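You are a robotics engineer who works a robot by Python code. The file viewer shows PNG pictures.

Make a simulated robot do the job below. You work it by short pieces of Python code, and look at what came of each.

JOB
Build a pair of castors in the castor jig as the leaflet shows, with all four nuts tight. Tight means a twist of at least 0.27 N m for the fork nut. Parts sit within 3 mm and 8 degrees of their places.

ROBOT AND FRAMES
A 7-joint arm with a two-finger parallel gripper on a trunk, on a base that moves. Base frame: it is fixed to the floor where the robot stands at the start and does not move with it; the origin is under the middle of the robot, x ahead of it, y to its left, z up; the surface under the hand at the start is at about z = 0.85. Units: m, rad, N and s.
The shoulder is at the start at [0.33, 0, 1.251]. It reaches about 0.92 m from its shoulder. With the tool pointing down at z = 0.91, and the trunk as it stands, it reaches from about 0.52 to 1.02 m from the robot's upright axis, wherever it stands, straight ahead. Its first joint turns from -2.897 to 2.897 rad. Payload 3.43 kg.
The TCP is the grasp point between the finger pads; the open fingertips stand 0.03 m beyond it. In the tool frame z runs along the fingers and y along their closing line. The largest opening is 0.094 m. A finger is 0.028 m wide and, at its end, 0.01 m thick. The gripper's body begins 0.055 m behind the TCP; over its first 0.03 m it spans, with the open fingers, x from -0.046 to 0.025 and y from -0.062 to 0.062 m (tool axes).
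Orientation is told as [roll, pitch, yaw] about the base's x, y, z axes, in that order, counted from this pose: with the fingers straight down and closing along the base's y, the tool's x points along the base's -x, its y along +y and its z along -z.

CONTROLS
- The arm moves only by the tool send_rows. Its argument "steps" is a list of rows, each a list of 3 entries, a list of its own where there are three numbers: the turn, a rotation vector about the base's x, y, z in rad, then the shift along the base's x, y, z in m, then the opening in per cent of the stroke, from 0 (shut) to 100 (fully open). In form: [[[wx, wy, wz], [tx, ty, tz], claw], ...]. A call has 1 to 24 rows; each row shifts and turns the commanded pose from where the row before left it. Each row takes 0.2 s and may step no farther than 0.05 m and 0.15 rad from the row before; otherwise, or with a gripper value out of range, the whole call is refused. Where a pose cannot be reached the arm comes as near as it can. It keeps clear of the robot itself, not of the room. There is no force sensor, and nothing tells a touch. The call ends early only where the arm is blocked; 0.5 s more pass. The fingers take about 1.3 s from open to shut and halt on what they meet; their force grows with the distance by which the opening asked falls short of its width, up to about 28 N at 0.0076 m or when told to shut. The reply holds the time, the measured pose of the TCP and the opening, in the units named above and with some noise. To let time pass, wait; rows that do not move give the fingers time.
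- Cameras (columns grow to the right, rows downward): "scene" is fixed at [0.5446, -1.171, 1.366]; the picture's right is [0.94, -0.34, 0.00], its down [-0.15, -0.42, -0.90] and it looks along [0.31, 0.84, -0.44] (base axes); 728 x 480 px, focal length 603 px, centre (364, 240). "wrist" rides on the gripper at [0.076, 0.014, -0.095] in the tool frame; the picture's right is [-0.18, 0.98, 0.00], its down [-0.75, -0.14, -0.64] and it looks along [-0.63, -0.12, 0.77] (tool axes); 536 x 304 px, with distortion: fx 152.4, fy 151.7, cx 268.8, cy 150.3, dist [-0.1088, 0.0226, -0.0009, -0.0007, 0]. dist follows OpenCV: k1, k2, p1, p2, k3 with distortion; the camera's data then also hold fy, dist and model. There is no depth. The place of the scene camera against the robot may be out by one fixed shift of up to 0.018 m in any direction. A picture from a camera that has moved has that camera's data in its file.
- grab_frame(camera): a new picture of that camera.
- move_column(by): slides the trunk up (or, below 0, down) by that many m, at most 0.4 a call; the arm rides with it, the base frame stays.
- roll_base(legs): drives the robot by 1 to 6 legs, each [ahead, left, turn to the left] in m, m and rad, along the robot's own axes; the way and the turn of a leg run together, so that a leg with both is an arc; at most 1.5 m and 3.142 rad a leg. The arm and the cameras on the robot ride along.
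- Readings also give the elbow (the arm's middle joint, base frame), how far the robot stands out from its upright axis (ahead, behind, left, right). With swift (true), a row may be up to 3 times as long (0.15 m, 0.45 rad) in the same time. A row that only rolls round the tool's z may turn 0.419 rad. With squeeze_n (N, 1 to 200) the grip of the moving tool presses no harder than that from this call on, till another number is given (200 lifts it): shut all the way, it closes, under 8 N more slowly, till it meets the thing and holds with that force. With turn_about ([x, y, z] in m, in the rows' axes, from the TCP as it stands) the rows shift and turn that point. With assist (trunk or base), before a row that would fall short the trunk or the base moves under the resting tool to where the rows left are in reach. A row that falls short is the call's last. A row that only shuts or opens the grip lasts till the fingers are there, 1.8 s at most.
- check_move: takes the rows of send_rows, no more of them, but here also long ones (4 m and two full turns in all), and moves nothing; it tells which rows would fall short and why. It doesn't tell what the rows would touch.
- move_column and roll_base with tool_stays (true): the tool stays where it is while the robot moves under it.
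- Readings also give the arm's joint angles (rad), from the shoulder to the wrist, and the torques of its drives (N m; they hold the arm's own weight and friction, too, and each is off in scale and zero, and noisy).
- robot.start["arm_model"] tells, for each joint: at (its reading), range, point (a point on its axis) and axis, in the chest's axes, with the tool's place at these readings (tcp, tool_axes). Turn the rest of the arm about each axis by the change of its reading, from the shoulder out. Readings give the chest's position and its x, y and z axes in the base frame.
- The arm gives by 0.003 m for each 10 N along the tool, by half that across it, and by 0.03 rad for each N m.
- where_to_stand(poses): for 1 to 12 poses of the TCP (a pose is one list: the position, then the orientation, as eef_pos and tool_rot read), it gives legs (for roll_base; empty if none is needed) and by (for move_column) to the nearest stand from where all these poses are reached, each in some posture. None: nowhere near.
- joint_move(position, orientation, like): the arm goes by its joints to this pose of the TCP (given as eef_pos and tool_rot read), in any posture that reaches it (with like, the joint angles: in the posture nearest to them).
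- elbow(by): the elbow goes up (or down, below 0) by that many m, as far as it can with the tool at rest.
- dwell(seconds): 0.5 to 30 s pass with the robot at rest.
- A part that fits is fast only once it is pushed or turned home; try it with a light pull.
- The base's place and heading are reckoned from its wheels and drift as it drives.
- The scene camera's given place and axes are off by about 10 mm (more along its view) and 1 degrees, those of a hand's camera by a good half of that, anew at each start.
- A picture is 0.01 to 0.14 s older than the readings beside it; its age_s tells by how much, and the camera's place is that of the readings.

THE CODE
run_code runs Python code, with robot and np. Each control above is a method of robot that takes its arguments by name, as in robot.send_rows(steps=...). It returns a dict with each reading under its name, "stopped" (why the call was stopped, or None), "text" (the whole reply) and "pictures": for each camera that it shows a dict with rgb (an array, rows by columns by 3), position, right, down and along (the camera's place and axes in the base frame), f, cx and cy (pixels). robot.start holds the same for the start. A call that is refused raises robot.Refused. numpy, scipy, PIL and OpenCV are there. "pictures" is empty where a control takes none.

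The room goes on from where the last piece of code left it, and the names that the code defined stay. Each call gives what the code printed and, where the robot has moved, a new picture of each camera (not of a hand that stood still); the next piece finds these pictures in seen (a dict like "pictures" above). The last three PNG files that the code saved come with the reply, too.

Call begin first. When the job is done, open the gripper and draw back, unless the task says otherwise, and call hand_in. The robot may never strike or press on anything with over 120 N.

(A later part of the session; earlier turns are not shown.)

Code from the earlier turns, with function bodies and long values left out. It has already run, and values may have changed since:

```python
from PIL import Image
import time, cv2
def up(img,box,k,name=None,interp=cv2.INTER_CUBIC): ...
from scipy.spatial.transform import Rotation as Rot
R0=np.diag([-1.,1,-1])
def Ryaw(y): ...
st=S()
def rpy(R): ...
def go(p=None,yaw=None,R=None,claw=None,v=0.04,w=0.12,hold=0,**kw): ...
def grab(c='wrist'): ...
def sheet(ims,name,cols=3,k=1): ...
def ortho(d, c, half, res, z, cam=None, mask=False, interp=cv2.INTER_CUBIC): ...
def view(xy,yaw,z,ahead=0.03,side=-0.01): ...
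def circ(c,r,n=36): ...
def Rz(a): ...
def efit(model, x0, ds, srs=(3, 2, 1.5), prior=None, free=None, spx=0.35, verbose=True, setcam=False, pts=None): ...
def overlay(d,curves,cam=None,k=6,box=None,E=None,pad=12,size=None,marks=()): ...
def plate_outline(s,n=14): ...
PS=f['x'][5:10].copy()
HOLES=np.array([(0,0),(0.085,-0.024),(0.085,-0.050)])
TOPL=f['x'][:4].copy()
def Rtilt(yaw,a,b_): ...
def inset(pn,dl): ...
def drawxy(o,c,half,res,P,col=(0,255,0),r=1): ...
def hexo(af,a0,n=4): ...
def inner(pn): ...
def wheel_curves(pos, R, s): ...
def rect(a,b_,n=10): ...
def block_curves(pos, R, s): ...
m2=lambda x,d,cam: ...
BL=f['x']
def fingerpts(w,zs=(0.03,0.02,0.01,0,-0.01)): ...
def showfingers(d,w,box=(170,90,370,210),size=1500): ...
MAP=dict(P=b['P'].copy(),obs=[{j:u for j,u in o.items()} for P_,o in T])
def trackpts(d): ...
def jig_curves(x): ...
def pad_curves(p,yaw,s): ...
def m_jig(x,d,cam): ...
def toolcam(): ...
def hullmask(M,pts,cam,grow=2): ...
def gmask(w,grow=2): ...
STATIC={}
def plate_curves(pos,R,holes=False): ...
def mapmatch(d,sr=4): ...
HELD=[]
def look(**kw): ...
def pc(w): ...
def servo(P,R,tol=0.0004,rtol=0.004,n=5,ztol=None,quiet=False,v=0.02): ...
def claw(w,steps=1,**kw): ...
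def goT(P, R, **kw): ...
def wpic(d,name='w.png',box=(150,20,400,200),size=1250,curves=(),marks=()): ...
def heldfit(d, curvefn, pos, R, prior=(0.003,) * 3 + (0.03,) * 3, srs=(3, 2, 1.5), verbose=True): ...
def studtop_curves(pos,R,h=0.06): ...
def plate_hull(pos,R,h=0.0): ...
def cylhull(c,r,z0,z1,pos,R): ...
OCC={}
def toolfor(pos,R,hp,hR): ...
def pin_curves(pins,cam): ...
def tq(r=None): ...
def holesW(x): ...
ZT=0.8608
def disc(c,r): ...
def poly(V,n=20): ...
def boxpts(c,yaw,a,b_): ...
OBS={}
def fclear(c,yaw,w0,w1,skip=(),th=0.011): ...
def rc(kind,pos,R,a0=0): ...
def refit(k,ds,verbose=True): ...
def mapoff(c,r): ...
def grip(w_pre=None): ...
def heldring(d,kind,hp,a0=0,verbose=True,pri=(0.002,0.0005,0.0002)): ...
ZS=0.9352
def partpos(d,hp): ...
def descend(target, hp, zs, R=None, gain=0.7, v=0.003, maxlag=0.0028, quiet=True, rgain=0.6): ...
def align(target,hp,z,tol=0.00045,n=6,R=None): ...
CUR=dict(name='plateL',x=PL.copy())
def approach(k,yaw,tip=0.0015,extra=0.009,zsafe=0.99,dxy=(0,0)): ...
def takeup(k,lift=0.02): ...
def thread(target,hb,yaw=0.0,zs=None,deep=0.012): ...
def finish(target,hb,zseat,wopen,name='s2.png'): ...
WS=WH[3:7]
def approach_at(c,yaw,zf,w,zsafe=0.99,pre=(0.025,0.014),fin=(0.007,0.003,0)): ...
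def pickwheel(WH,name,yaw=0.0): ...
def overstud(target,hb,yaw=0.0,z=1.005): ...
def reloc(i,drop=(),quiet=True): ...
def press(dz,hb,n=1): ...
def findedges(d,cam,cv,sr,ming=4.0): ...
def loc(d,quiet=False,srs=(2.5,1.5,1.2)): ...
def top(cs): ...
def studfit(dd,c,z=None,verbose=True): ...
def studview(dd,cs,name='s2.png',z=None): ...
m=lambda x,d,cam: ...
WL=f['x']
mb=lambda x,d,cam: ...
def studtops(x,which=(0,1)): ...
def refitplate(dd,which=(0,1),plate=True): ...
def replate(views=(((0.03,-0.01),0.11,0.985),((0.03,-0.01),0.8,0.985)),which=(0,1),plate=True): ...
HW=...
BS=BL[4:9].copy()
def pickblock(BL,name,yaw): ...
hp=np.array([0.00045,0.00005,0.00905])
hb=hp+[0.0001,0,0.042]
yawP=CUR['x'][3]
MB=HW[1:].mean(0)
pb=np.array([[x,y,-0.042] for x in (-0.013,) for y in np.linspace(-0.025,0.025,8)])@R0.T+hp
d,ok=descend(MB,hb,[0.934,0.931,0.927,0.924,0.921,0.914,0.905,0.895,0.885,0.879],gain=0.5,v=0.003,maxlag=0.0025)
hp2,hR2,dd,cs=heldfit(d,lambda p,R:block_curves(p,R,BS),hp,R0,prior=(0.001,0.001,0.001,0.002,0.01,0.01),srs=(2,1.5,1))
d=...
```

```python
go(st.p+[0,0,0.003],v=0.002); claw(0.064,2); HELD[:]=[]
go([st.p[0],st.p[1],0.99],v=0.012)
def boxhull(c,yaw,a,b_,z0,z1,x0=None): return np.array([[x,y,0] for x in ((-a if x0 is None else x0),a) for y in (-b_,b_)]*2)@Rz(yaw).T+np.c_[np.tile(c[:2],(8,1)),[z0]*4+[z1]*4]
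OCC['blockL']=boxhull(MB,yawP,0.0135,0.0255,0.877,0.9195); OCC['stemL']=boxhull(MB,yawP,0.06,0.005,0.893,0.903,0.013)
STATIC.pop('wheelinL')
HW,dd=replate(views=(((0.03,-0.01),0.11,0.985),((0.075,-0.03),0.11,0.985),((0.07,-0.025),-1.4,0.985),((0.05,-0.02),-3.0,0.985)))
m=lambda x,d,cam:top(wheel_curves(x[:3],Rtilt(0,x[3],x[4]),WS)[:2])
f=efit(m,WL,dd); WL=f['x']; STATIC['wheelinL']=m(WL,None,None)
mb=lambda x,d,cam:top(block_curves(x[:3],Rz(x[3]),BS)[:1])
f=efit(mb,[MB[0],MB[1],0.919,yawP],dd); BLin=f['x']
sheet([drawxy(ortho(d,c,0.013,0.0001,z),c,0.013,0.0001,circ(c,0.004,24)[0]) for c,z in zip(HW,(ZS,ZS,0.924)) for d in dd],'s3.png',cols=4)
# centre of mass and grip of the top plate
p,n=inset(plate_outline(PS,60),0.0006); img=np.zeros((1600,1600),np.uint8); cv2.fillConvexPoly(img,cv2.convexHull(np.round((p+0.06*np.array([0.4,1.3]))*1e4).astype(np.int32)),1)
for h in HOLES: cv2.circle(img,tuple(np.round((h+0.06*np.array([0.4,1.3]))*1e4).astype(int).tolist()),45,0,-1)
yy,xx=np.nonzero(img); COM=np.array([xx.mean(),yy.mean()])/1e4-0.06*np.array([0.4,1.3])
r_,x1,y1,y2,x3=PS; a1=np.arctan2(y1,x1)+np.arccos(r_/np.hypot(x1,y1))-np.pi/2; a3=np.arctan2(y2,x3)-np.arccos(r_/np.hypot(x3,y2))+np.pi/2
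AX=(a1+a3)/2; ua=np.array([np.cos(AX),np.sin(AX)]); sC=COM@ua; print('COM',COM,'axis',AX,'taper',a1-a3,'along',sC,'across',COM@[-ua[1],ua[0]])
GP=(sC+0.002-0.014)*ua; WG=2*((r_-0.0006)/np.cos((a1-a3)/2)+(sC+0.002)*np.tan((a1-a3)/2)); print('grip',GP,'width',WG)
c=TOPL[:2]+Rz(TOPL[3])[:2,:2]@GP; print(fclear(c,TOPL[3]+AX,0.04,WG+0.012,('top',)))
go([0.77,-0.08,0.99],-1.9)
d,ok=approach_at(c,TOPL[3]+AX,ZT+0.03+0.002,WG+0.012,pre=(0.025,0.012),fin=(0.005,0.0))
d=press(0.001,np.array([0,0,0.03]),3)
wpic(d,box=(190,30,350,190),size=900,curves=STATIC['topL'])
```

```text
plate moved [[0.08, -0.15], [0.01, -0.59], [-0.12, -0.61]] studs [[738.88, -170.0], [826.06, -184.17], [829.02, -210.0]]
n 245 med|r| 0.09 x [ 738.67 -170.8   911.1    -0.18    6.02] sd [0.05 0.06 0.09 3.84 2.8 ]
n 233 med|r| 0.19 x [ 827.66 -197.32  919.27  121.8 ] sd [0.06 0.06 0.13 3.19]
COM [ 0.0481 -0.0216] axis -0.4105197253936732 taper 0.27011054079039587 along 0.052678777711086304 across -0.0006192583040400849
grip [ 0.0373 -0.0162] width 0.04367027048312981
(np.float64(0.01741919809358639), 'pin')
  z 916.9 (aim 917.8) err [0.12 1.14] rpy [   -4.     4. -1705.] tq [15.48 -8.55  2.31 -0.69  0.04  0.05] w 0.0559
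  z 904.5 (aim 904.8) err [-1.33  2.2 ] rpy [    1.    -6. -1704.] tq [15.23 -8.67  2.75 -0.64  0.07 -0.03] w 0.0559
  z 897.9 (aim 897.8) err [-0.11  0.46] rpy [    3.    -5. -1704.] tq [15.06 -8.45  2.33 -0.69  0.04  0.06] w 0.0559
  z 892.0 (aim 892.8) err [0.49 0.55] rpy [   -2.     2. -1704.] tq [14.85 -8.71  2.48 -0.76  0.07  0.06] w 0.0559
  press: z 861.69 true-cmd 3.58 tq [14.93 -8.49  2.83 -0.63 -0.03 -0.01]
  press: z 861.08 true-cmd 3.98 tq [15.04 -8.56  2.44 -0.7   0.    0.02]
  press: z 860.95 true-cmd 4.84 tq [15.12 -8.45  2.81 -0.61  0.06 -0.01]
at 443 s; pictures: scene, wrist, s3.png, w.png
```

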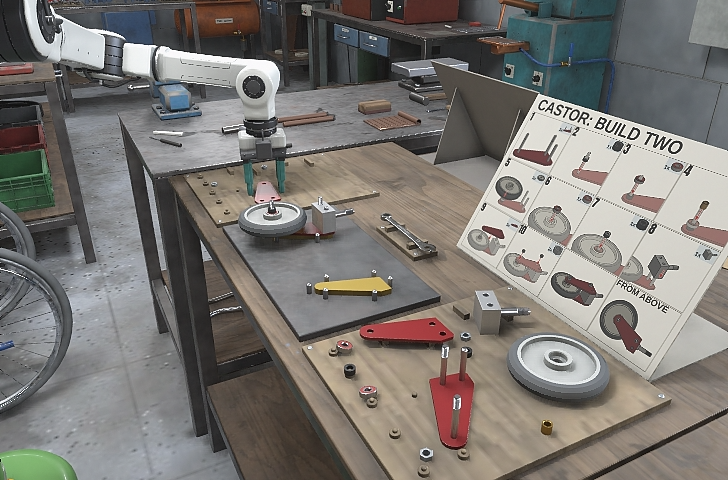

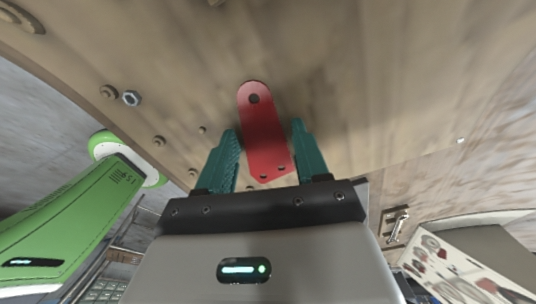

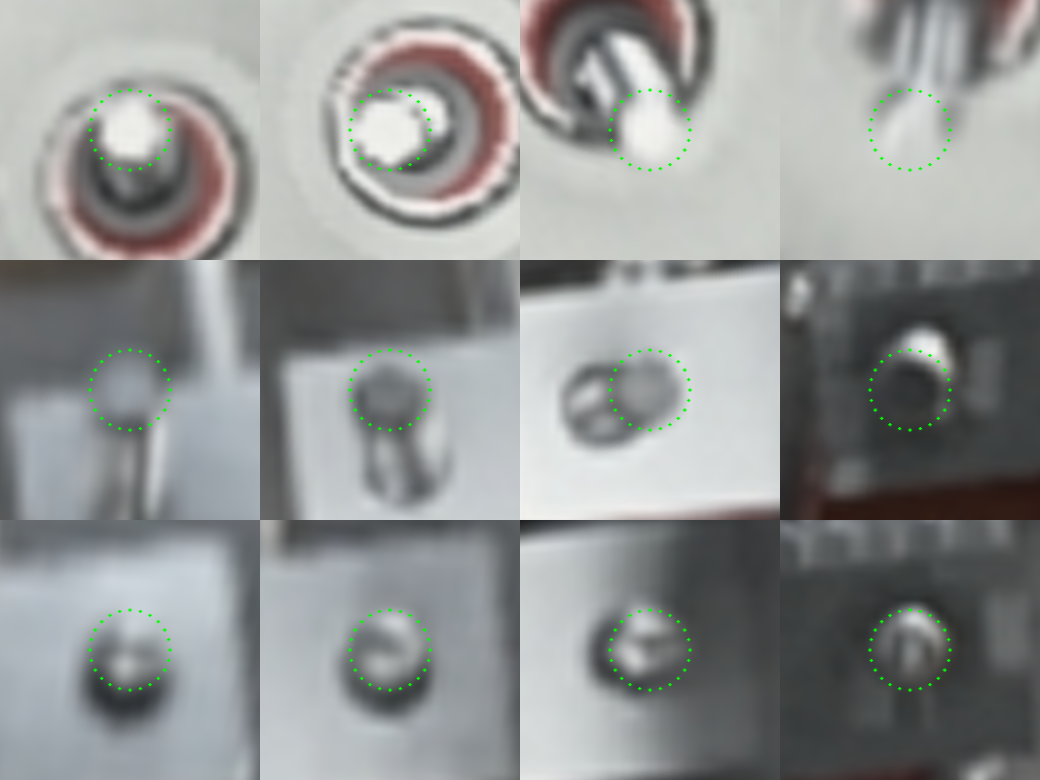

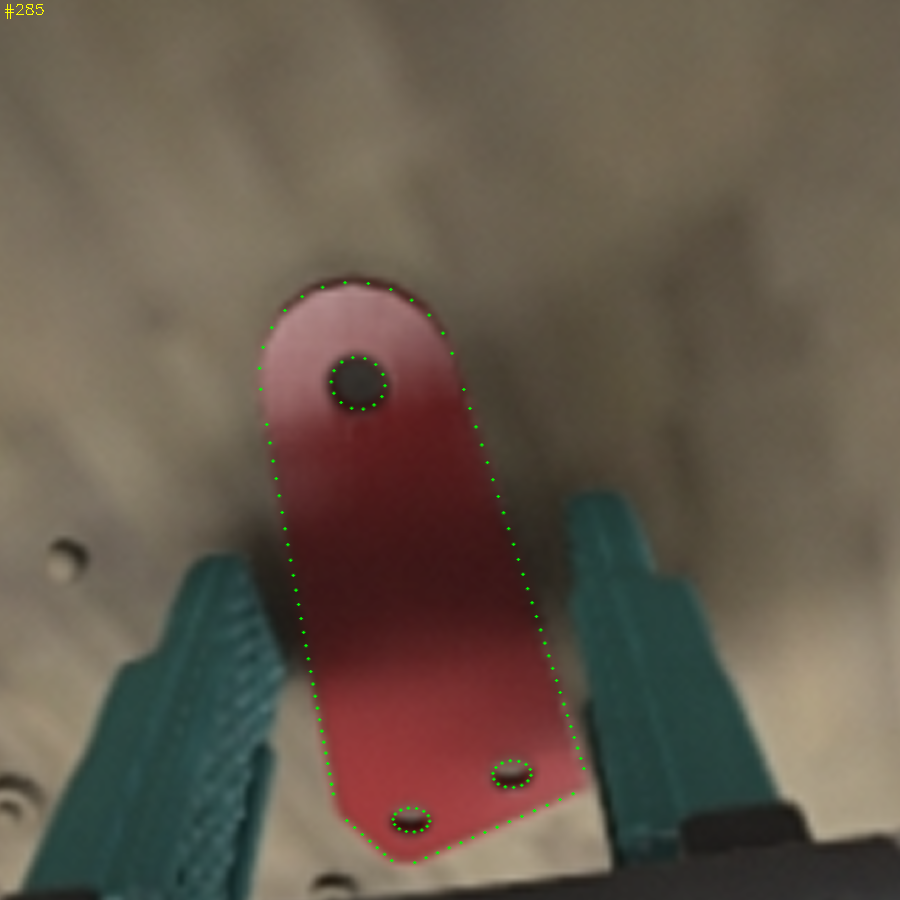

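```python
d=press(0.001,np.array([0,0,0.03]),3)
```

```text
press: z 860.91 true-cmd 5.81 tq [14.81 -7.2   2.12 -0.58  0.09 -0.03]
  press: z 860.95 true-cmd 6.85 tq [14.11 -6.95  1.63 -0.3   0.1   0.01]
  press: z 860.94 true-cmd 7.84 tq [13.66 -6.25  1.54 -0.18  0.16  0.  ]
at 444 s; pictures: scene, wrist
```

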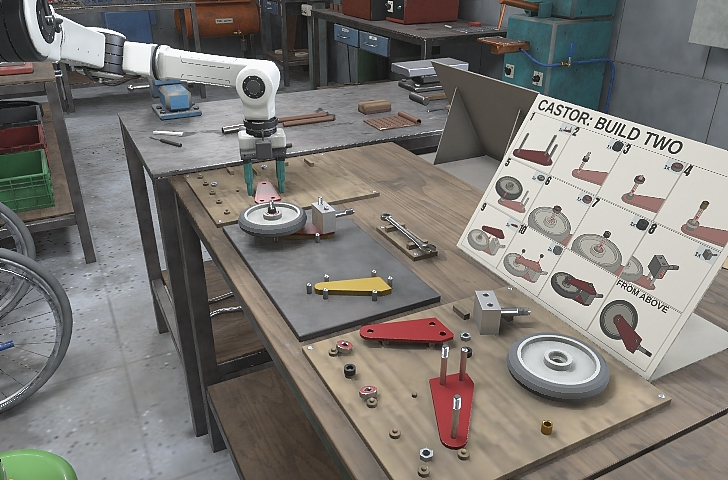

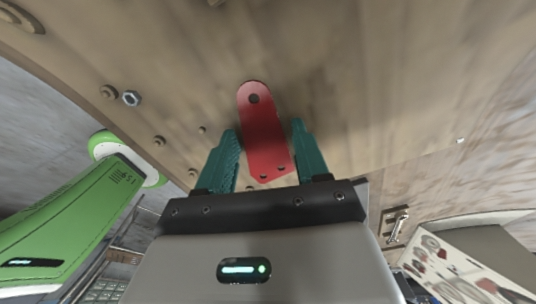

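```python
def picktop(X,name):
    w0=st.claw*0.00094
    claw(WG+0.002,2); claw(WG-0.004,3); w=claw(0.0,1)['gripper_width']; STATIC.pop(name); OBS.pop('top',None)
    for s_ in np.linspace(0,0.1,6): mapoff(X[:2]+Rz(X[3])[:2,:2]@(s_*ua),0.03+0.15*s_)
    HELD[:]=[plate_hull(st.log[-1]['R'].T@(X[:3]-st.log[-1]['P']),st.log[-1]['R'].T@Rz(X[3]))]
    d=look()
    hp=d['R'].T@(X[:3]-d['P']); hR=d['R'].T@Rz(X[3]); print('width',w,'expected',hp*1e3,Rot.from_matrix(R0@hR).as_rotvec()*1e3)
    fn=lambda p,R:plate_curves(p,R,True)
    hp1,hR1,dd1,cs1=heldfit(d,fn,hp,hR,prior=(0.003,0.003,0.0002,0.002,0.002,0.05)); print('gripped',hp1*1e3,Rot.from_matrix(R0@hR1).as_rotvec()*1e3)
    go(st.p+[0,0,0.012],v=0.003,hold=3); d=look(quiet=True)
    hp2,hR2,dd,cs=heldfit(d,fn,hp1,hR1,prior=(0.0005,0.0005,0.002,0.01,0.03,0.01)); print('lifted',hp2*1e3,Rot.from_matrix(R0@hR2).as_rotvec()*1e3,tq(),d['read']['gripper_width'])
    bx=(200,65,330,195)
    sheet([overlay(dd1,cs1,box=bx,size=780),overlay(dd,cs1,box=bx,size=780)],'s1.png',cols=2)
    return hp1,hR1,hp2,hR2,dd1
go(st.p+[0,0,0.004],v=0.002,hold=1); d=look()
if d['P'][2]>0.8915: d=press(0.0006,np.array([0,0,0.03]),1)
res=picktop(TOPL,'topL')
```

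```text
#289 true [774.35  52.54 890.95] rpy [   -0.4     0.7 -1703.3] | true-cmd [-2.32 -1.89  3.85] [  2.7   0.4 -12.2] | true-read [-0.06  0.11 -0.36] | pts 26 n 223 med 0.14 sd [0.05 0.05 0.06] w 0.0559
#290 true [774.69  52.78 891.43] rpy [   -1.4    -1.  -1703.3] | true-cmd [-1.98 -1.66  4.32] [  1.1   1.6 -12.3] | true-read [-0.04  0.13  0.53] | pts 26 n 92 med 0.23 sd [0.07 0.05 0.07] w 0.0436
width 0.0436 expected [40.3296 -1.7777 26.2411] [  1.6023   0.7308 406.1669]
n 102 med|r| 0.14 x [ 0.18  1.86 -0.23  0.17 -2.25 -1.36] sd [0.12 0.08 0.16 1.94 1.44 1.47]
gripped [40.5097  0.0811 26.0075] [  0.9756  -1.4559 407.5238]
n 102 med|r| 0.16 x [ 0.38  0.15 -0.33 -0.35 -0.52  1.88] sd [0.19 0.11 0.61 6.41 5.16 1.59]
lifted [40.8935  0.2278 25.6727] [  1.2179  -2.0382 405.6416] [ 0.6  14.99 -8.79  2.48 -0.73  0.03  0.02] 0.0436
at 450 s; pictures: scene, wrist, s1.png
```

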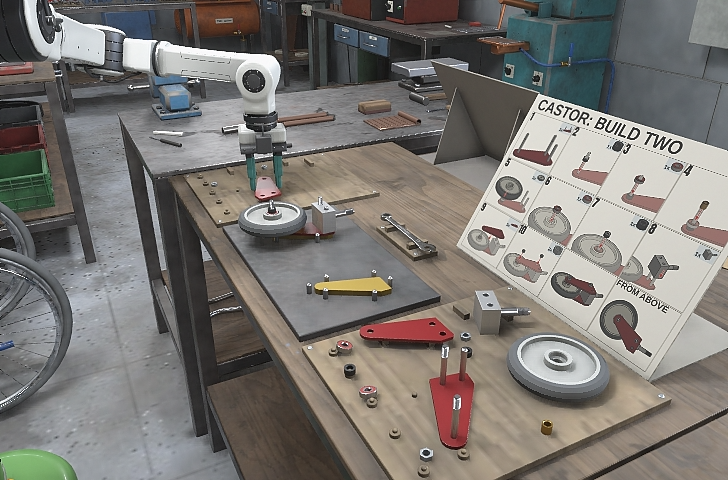

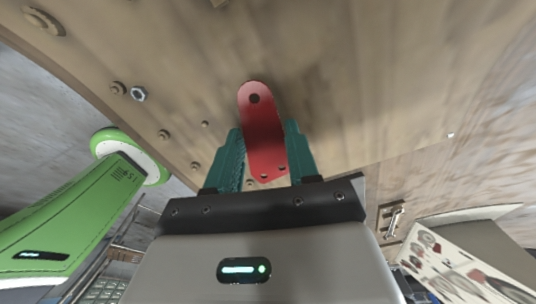

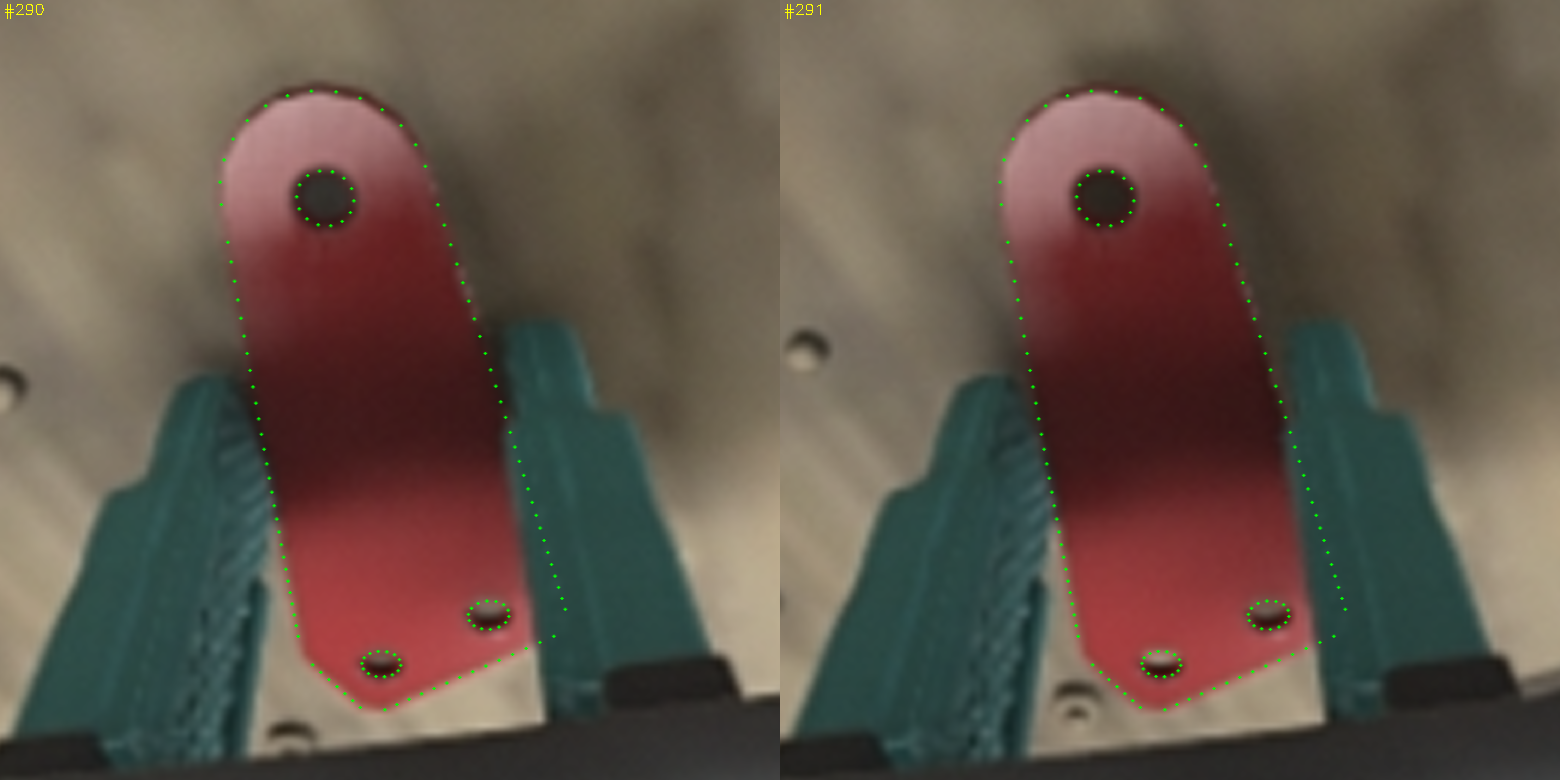

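```python
hpT=np.array([0.0406,0.00012,0.0261]); hRT=R0@Rz(0.4068)
def topsetup(hpT,hRT):
    HELD[:]=[plate_hull(hpT,hRT)]
    x=CUR['x']; Rt=Rz(x[3])@hRT.T; hb=hpT+hRT@[0.0425,-0.012,-0.0045]; tg=holesW(x)[:2].mean(0)
    return Rt,hb,tg
def holeerr(d,hpT,hRT):
    Hh=holesW(CUR['x']); P=np.array([d['P']+d['R']@(hpT+hRT@[h[0],h[1],-0.0045]) for h in HOLES])
    print('   holes err',((P[:,:2]-Hh)*1e3).round(2).tolist(),'z',(P[:,2]*1e3).round(1))
def topcheck(d,hpT,hRT):
    hp2,hR2,dd,cs=heldfit(d,lambda p,R:plate_curves(p,R,True),hpT,hRT,prior=(0.0005,0.0005,0.002,0.01,0.03,0.01),verbose=False)
    print('   in grip: shift',((hp2-hpT)*1e3).round(2),'turn',(Rot.from_matrix(hR2@hRT.T).as_rotvec()*1e3).round(1)); return hp2,hR2
Rt,hb,tg=topsetup(hpT,hRT); print(rpy(Rt))
d=overstud(tg,hb,yaw=rpy(Rt)[2],z=0.995); topcheck(d,hpT,hRT)
d,ok=descend(tg,hb,[ZS+0.014,ZS+0.007,ZS+0.0035],R=Rt,gain=0.8,v=0.004,rgain=0.8)
d,ok=align(tg,hb,ZS+0.003,R=Rt,n=4); print(ok); holeerr(d,hpT,hRT); topcheck(d,hpT,hRT)
Image.fromarray(overlay(d,d['cs'],box=(200,60,330,190),size=1000,marks=[np.r_[h,ZS] for h in HW[:2]])).save('w.png')
up(grab('scene')['rgb'],(235,160,365,260),8,'s3.png');
```

```text
[ 0.      0.     -0.2927]
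#292 true [ 778.47 -180.71  994.66] rpy [  -5.4    4.1 -295.6] | true-cmd [-1.89 -1.13  3.07] [ -2.8   6.9 -15.1] | true-read [0.42 3.43 0.45] | pts 1 n 118 med 0.18 sd [0.13 0.13 0.21] w 0.0436
   in grip: shift [-0.16 -0.03 -0.39] turn [ 0.6  3.4 -2.6]
  z 949.1 (aim 949.2) err [-0.22 -3.  ] rpy [   0.   -5. -293.] tq [14.22 -8.33  2.53 -0.7  -0.06 -0.03] w 0.0436
  z 942.6 (aim 942.2) err [-0.52 -0.33] rpy [   0.    3. -293.] tq [15.04 -8.62  1.94 -0.8  -0.11  0.04] w 0.0436
  z 940.1 (aim 938.7) err [-0.89  0.37] rpy [   2.    6. -293.] tq [14.28 -8.61  2.07 -0.71  0.07  0.02] w 0.0436
  z 936.8 (aim 938.2) err [ 0.09 -0.15] rpy [   3.   -2. -293.] tq [14.26 -8.58  2.55 -0.68  0.08 -0.02] w 0.0436
  z 937.9 (aim 938.2) err [0.36 0.13] rpy [   1.   -3. -293.] tq [14.81 -8.75  2.1  -0.81 -0.06  0.07] w 0.0436
True
   holes err [[0.36, 0.14], [0.36, 0.12], [0.35, 0.12]] z [937.8 938.1 938.1]
   in grip: shift [-0.18 -0.06  0.21] turn [ 5.2  2.4 -1.7]
at 458 s; pictures: scene, wrist, w.png, s3.png
```

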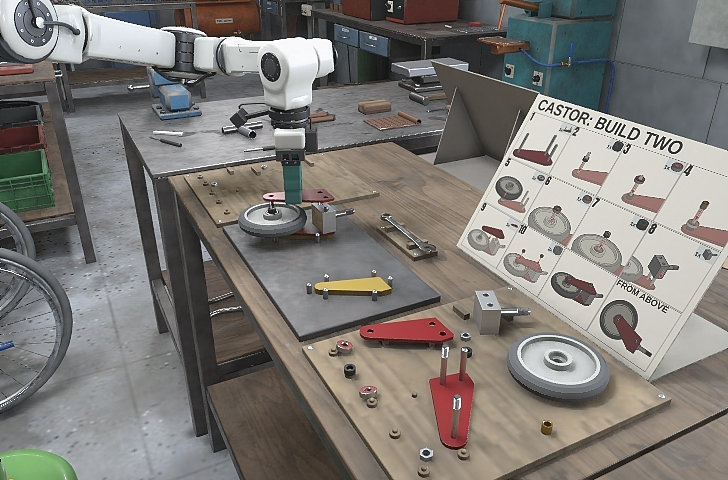

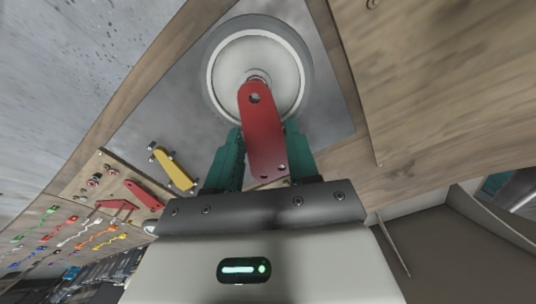

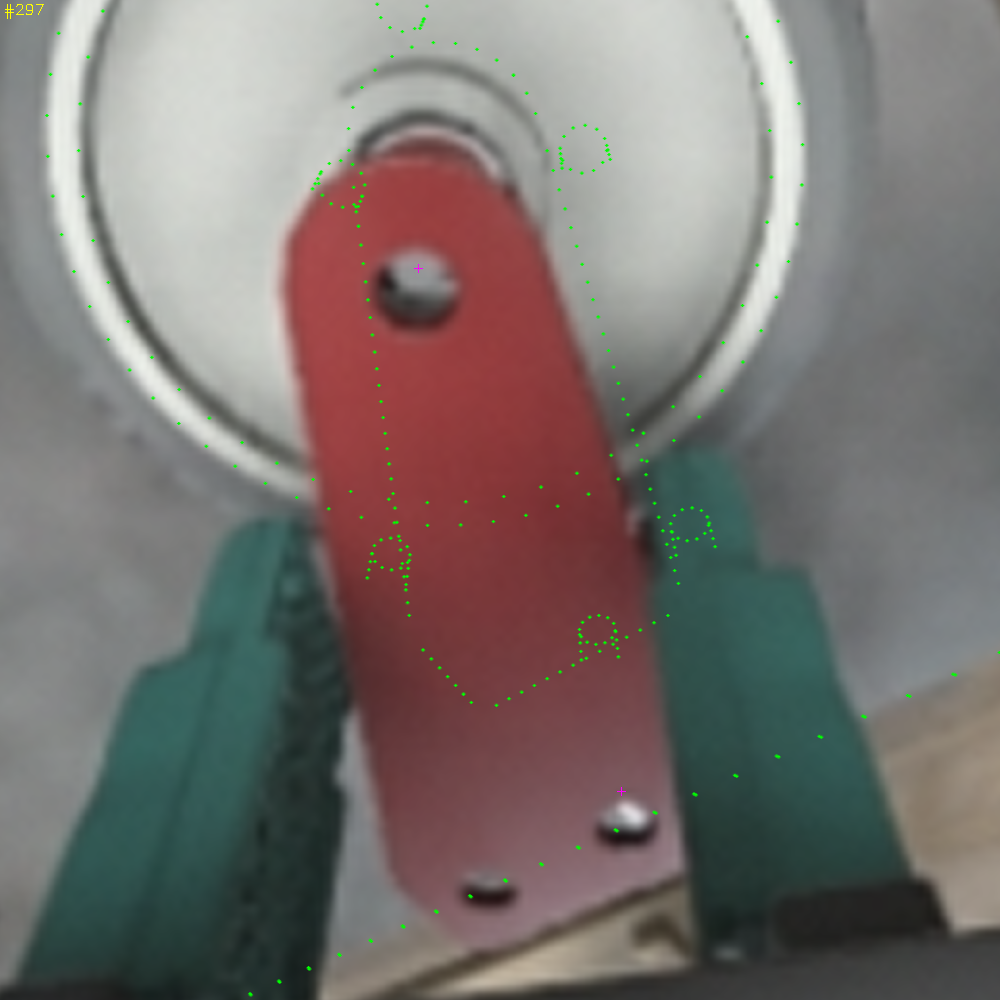

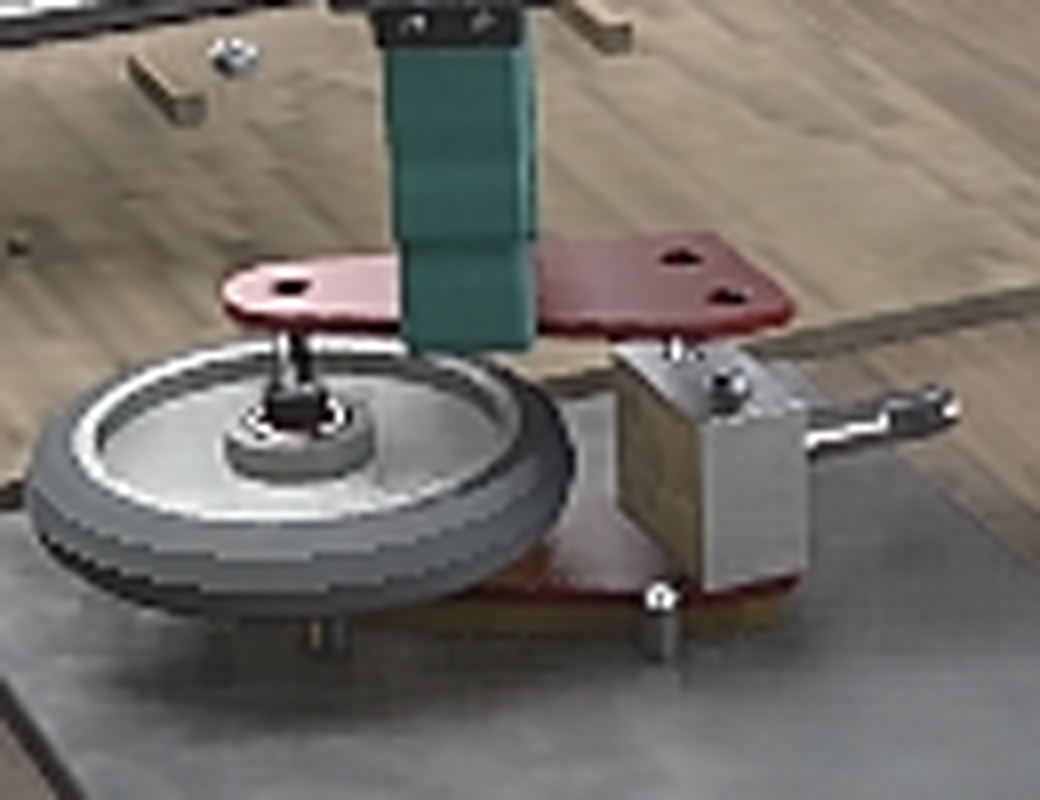

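```python
for x in st.log[292:]: print(x['id'],((x['P']-x['tp'])*1e3).round(2),(Rot.from_matrix(x['R']@x['tR'].T).as_rotvec()*1e3).round(1),(x['sd']*1e3).round(2),0 if x['pts'] is None else len(x['pts'][0]))
d=st.log[-1]
Image.fromarray(overlay(d,d['cs'],box=(80,0,440,220),size=1600,E=d['E'])).save('w.png')
print(MAP['off'].sum(),len(MAP['off']))
```

```text
292 [0.42 3.43 0.45] [ 0.9 -0.4 -1.9] [0.9  1.14 1.12 0.13 0.13 0.21] 1
293 [ 0.51 -0.05 -0.47] [-0.6 -0.4  0.3] [0.55 0.99 0.47 0.11 0.09 0.1 ] 15
294 [ 0.78 -0.09  0.74] [-1.9 -2.3  0. ] [0.49 0.98 0.44 0.1  0.09 0.09] 15
295 [-0.03 -0.64  1.27] [-0.  -0.5 -0.6] [0.47 0.97 0.41 0.1  0.08 0.09] 15
296 [ 0.61 -0.2   0.07] [ 2.   0.5 -0.1] [0.47 0.99 0.43 0.1  0.08 0.09] 12
297 [-0.3  -1.26 -1.06] [ 1.1 -0.  -0.1] [0.46 0.96 0.42 0.1  0.08 0.09] 13
24 128
at 458 s; pictures: w.png
```

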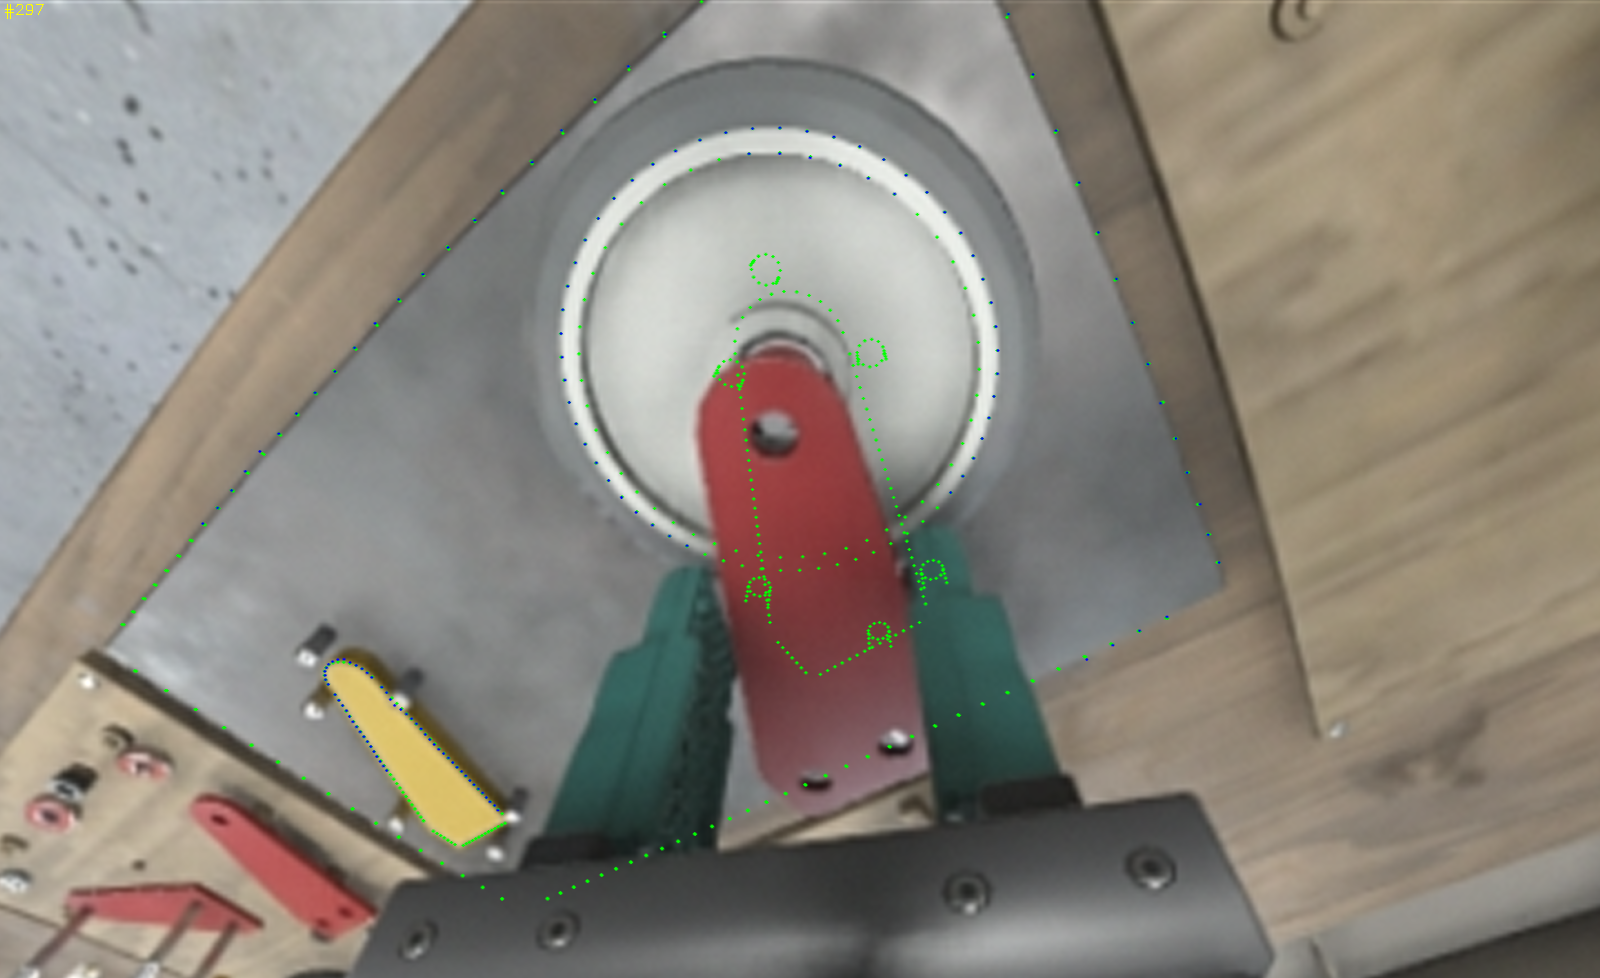

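```python
_loc=loc
def loc(d,quiet=False,srs=(2.5,1.5,1.2)):
    _loc(d,True,srs)
    if np.abs(d['P']-d['tp']).max()>0.002:
        print('   (fix far from reading',((d['P']-d['tp'])*1e3).round(1),'- retry)'); _loc(d,True,(1.2,1.2,1.0))
        if np.abs(d['P']-d['tp']).max()>0.0025:
            print('   (still far: using reading)'); d.pop('cam'); d['P'],d['R']=d['tp'],d['tR']; d['off']=d['P']-d['cmd'][0]; d['roff']=Rot.from_matrix(d['R']@d['cmd'][1].T).as_rotvec()
    if not quiet: print('#%d true %s rpy %s | true-cmd %s %s | true-read %s | pts %d sd %s w %.4f'%(d['id'],(d['P']*1e3).round(2),(rpy(d['R'])*1e3).round(1),(d['off']*1e3).round(2),(d['roff']*1e3).round(1),((d['P']-d['tp'])*1e3).round(2),0 if d['pts'] is None else len(d['pts'][0]),(d['sd'][3:]*1e3).round(2),d['read']['gripper_width']))
    return d
def lowertop(zs,tg,hb,hpT,hRT):
    for z in zs:
        d,ok=descend(tg,hb,[z],gain=0.5,v=0.0015,maxlag=0.0025); hp2,hR2=topcheck(d,hpT,hRT)
        if not ok or np.linalg.norm(Rot.from_matrix(hR2@hRT.T).as_rotvec())>0.03: print('STOP'); return d,False
    return d,True
d,ok=lowertop([0.9355,0.933,0.930,0.9265,0.9235,0.921],tg,hb,hpT,hRT)
sheet([overlay(x,[],box=(215,70,315,190),size=400) for x in st.log[-4:]],'s1.png',cols=4)
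up(grab('scene')['rgb'],(235,160,365,260),8,'s3.png');
```

```text
z 936.2 (aim 935.5) err [-0.18  0.58] rpy [   1.   -3. -293.] tq [14.2  -8.54  2.12 -0.7   0.06  0.02] w 0.0436
   in grip: shift [-0.14 -0.01 -0.21] turn [ 2.6  4.8 -0.5]
  z 932.9 (aim 933.0) err [-0.54  0.85] rpy [   1.   -4. -293.] tq [14.19 -8.26  2.21 -0.71 -0.15  0.03] w 0.0436
   in grip: shift [-0.24 -0.01 -0.78] turn [ 6.3 18.  -0.7]
  z 929.5 (aim 930.0) err [-0.53  0.82] rpy [   0.   -4. -293.] tq [14.18 -8.51  2.13 -0.75 -0.14  0.06] w 0.0436
   in grip: shift [-0.22 -0.02 -0.86] turn [-4.  13.1 -0.4]
  z 926.4 (aim 926.5) err [-0.07  0.89] rpy [   1.   -2. -293.] tq [14.47 -8.8   2.56 -0.71 -0.04  0.01] w 0.0436
   in grip: shift [-0.22 -0.04 -0.52] turn [ 1.4 14.6  1.2]
  z 923.8 (aim 923.5) err [-0.07 -0.73] rpy [   2.   -2. -293.] tq [14.12 -8.48  2.37 -0.77  0.26  0.03] w 0.0436
   in grip: shift [-0.21 -0.09 -0.41] turn [ 3.  10.6 -3.4]
  z 921.5 (aim 921.0) err [-0.44 -0.55] rpy [   1.   -3. -293.] tq [14.4  -8.57  2.64 -0.82 -0.04 -0.01] w 0.0436
   in grip: shift [-0.19 -0.09 -0.29] turn [ 5.8 10.6 -1.3]
at 463 s; pictures: scene, wrist, s1.png, s3.png
```

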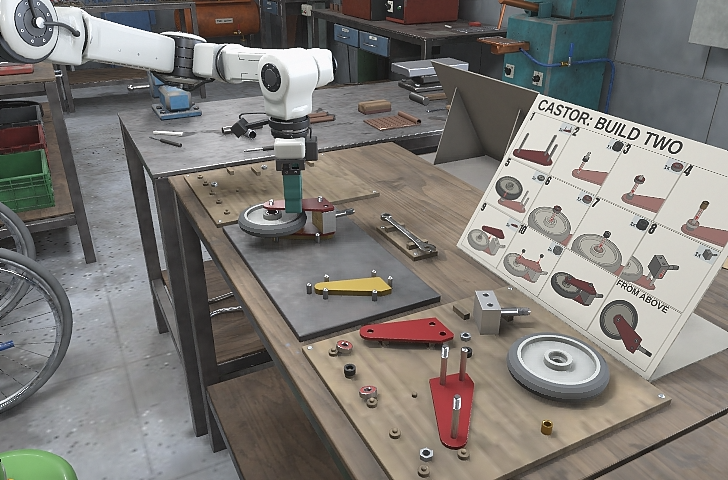

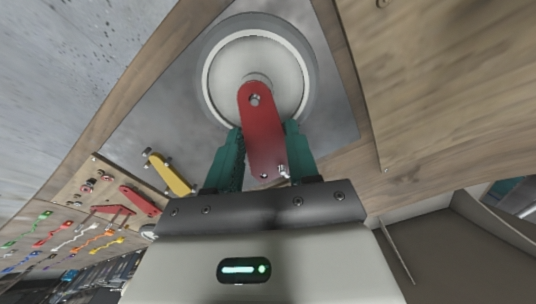

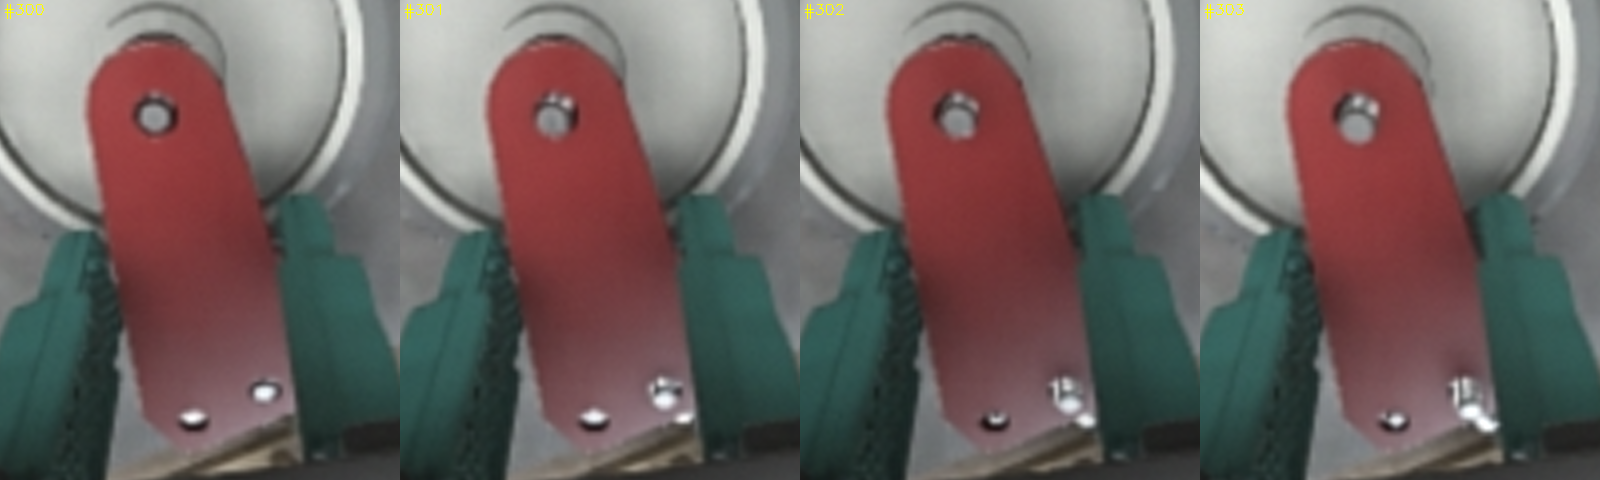

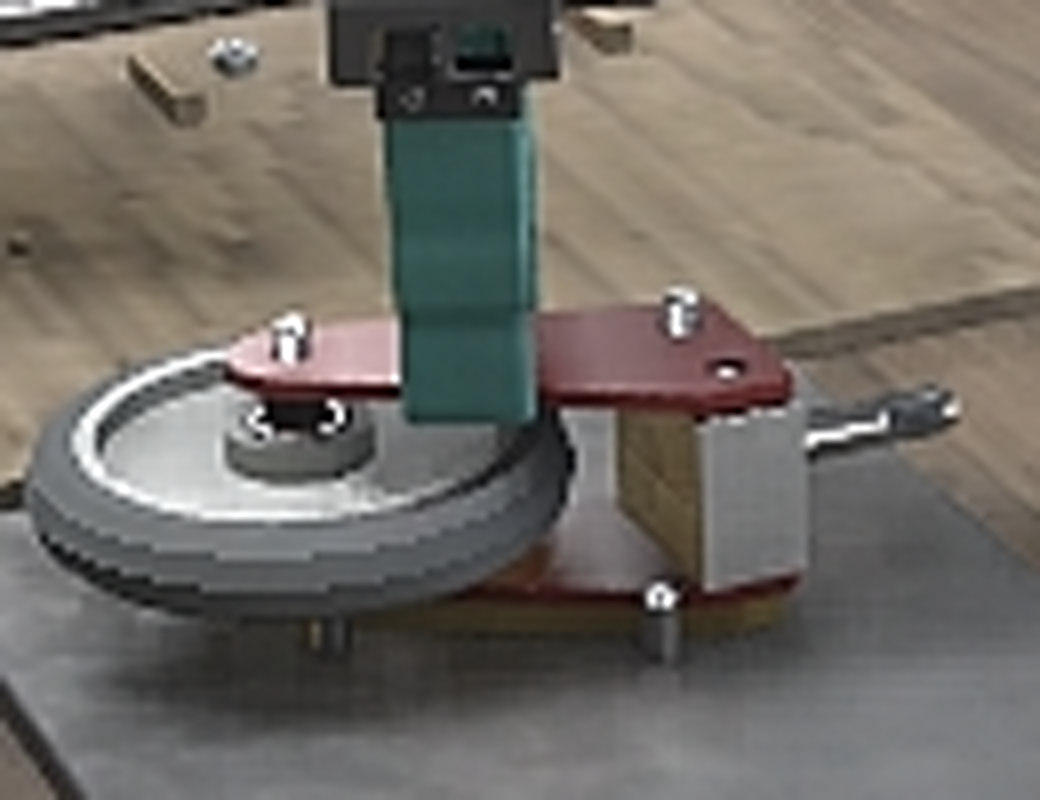

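```python
d=press(0.0013,hb,3); topcheck(d,hpT,hRT)
go(st.p+[0,0,0.001],v=0.002); claw(0.058,3); HELD[:]=[]
go([st.p[0],st.p[1],0.99],v=0.012)
OCC['topL']=plate_hull(np.r_[CUR['x'][:2],0.9235],Rz(CUR['x'][3]))
STATIC.pop('plateL',None); sv=STATIC.pop('wheelinL')
go(claw=100); dd=[]
for o,y,z in (((0.03,-0.01),0.11,0.985),((0.075,-0.03),0.11,0.985),((0.04,-0.01),1.3,0.985),((0.07,-0.025),-1.4,0.985),((0.05,-0.02),-3.0,0.985)):
    dd.append(loc(view(CUR['x'][:2]+o,y,z,ahead=0.02),quiet=True))
m=lambda x,d,cam:top(plate_curves(x[:3],Rtilt(*x[3:6])))
f=efit(m,np.r_[CUR['x'][:2],0.9237,CUR['x'][3],0,0],dd,free=(0.0003,0.0001)); TPin=f['x']
HW=refitplate(dd,plate=False)
sheet([overlay(d,m(TPin,d,None),size=520,pad=15) for d in dd],'s1.png',cols=3)
up(grab('scene')['rgb'],(235,160,365,260),8,'s3.png');
```

```text
press: z 920.82 true-cmd 4.37 tq [14.14 -8.53  2.4  -0.73  0.04  0.02]
  press: z 919.80 true-cmd 4.64 tq [13.97 -8.12  2.33 -0.67  0.08 -0.02]
  press: z 919.03 true-cmd 5.17 tq [14.3  -7.72  1.8  -0.33 -0.2  -0.02]
   in grip: shift [-0.23 -0.05  0.31] turn [ 2.2 -4.3 -1.5]
n 454 med|r| 0.13 x [ 739.65 -169.67  923.5   118.69    0.34  -10.73] sd [0.07 0.07 0.16 0.78 4.33 2.72]
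plate moved [[-0.04, 0.04], [-0.07, -0.15], [-0.13, -0.15]] studs [[738.84, -169.96], [825.99, -184.31], [828.89, -210.15]]
at 482 s; pictures: scene, wrist, s1.png, s3.png
```

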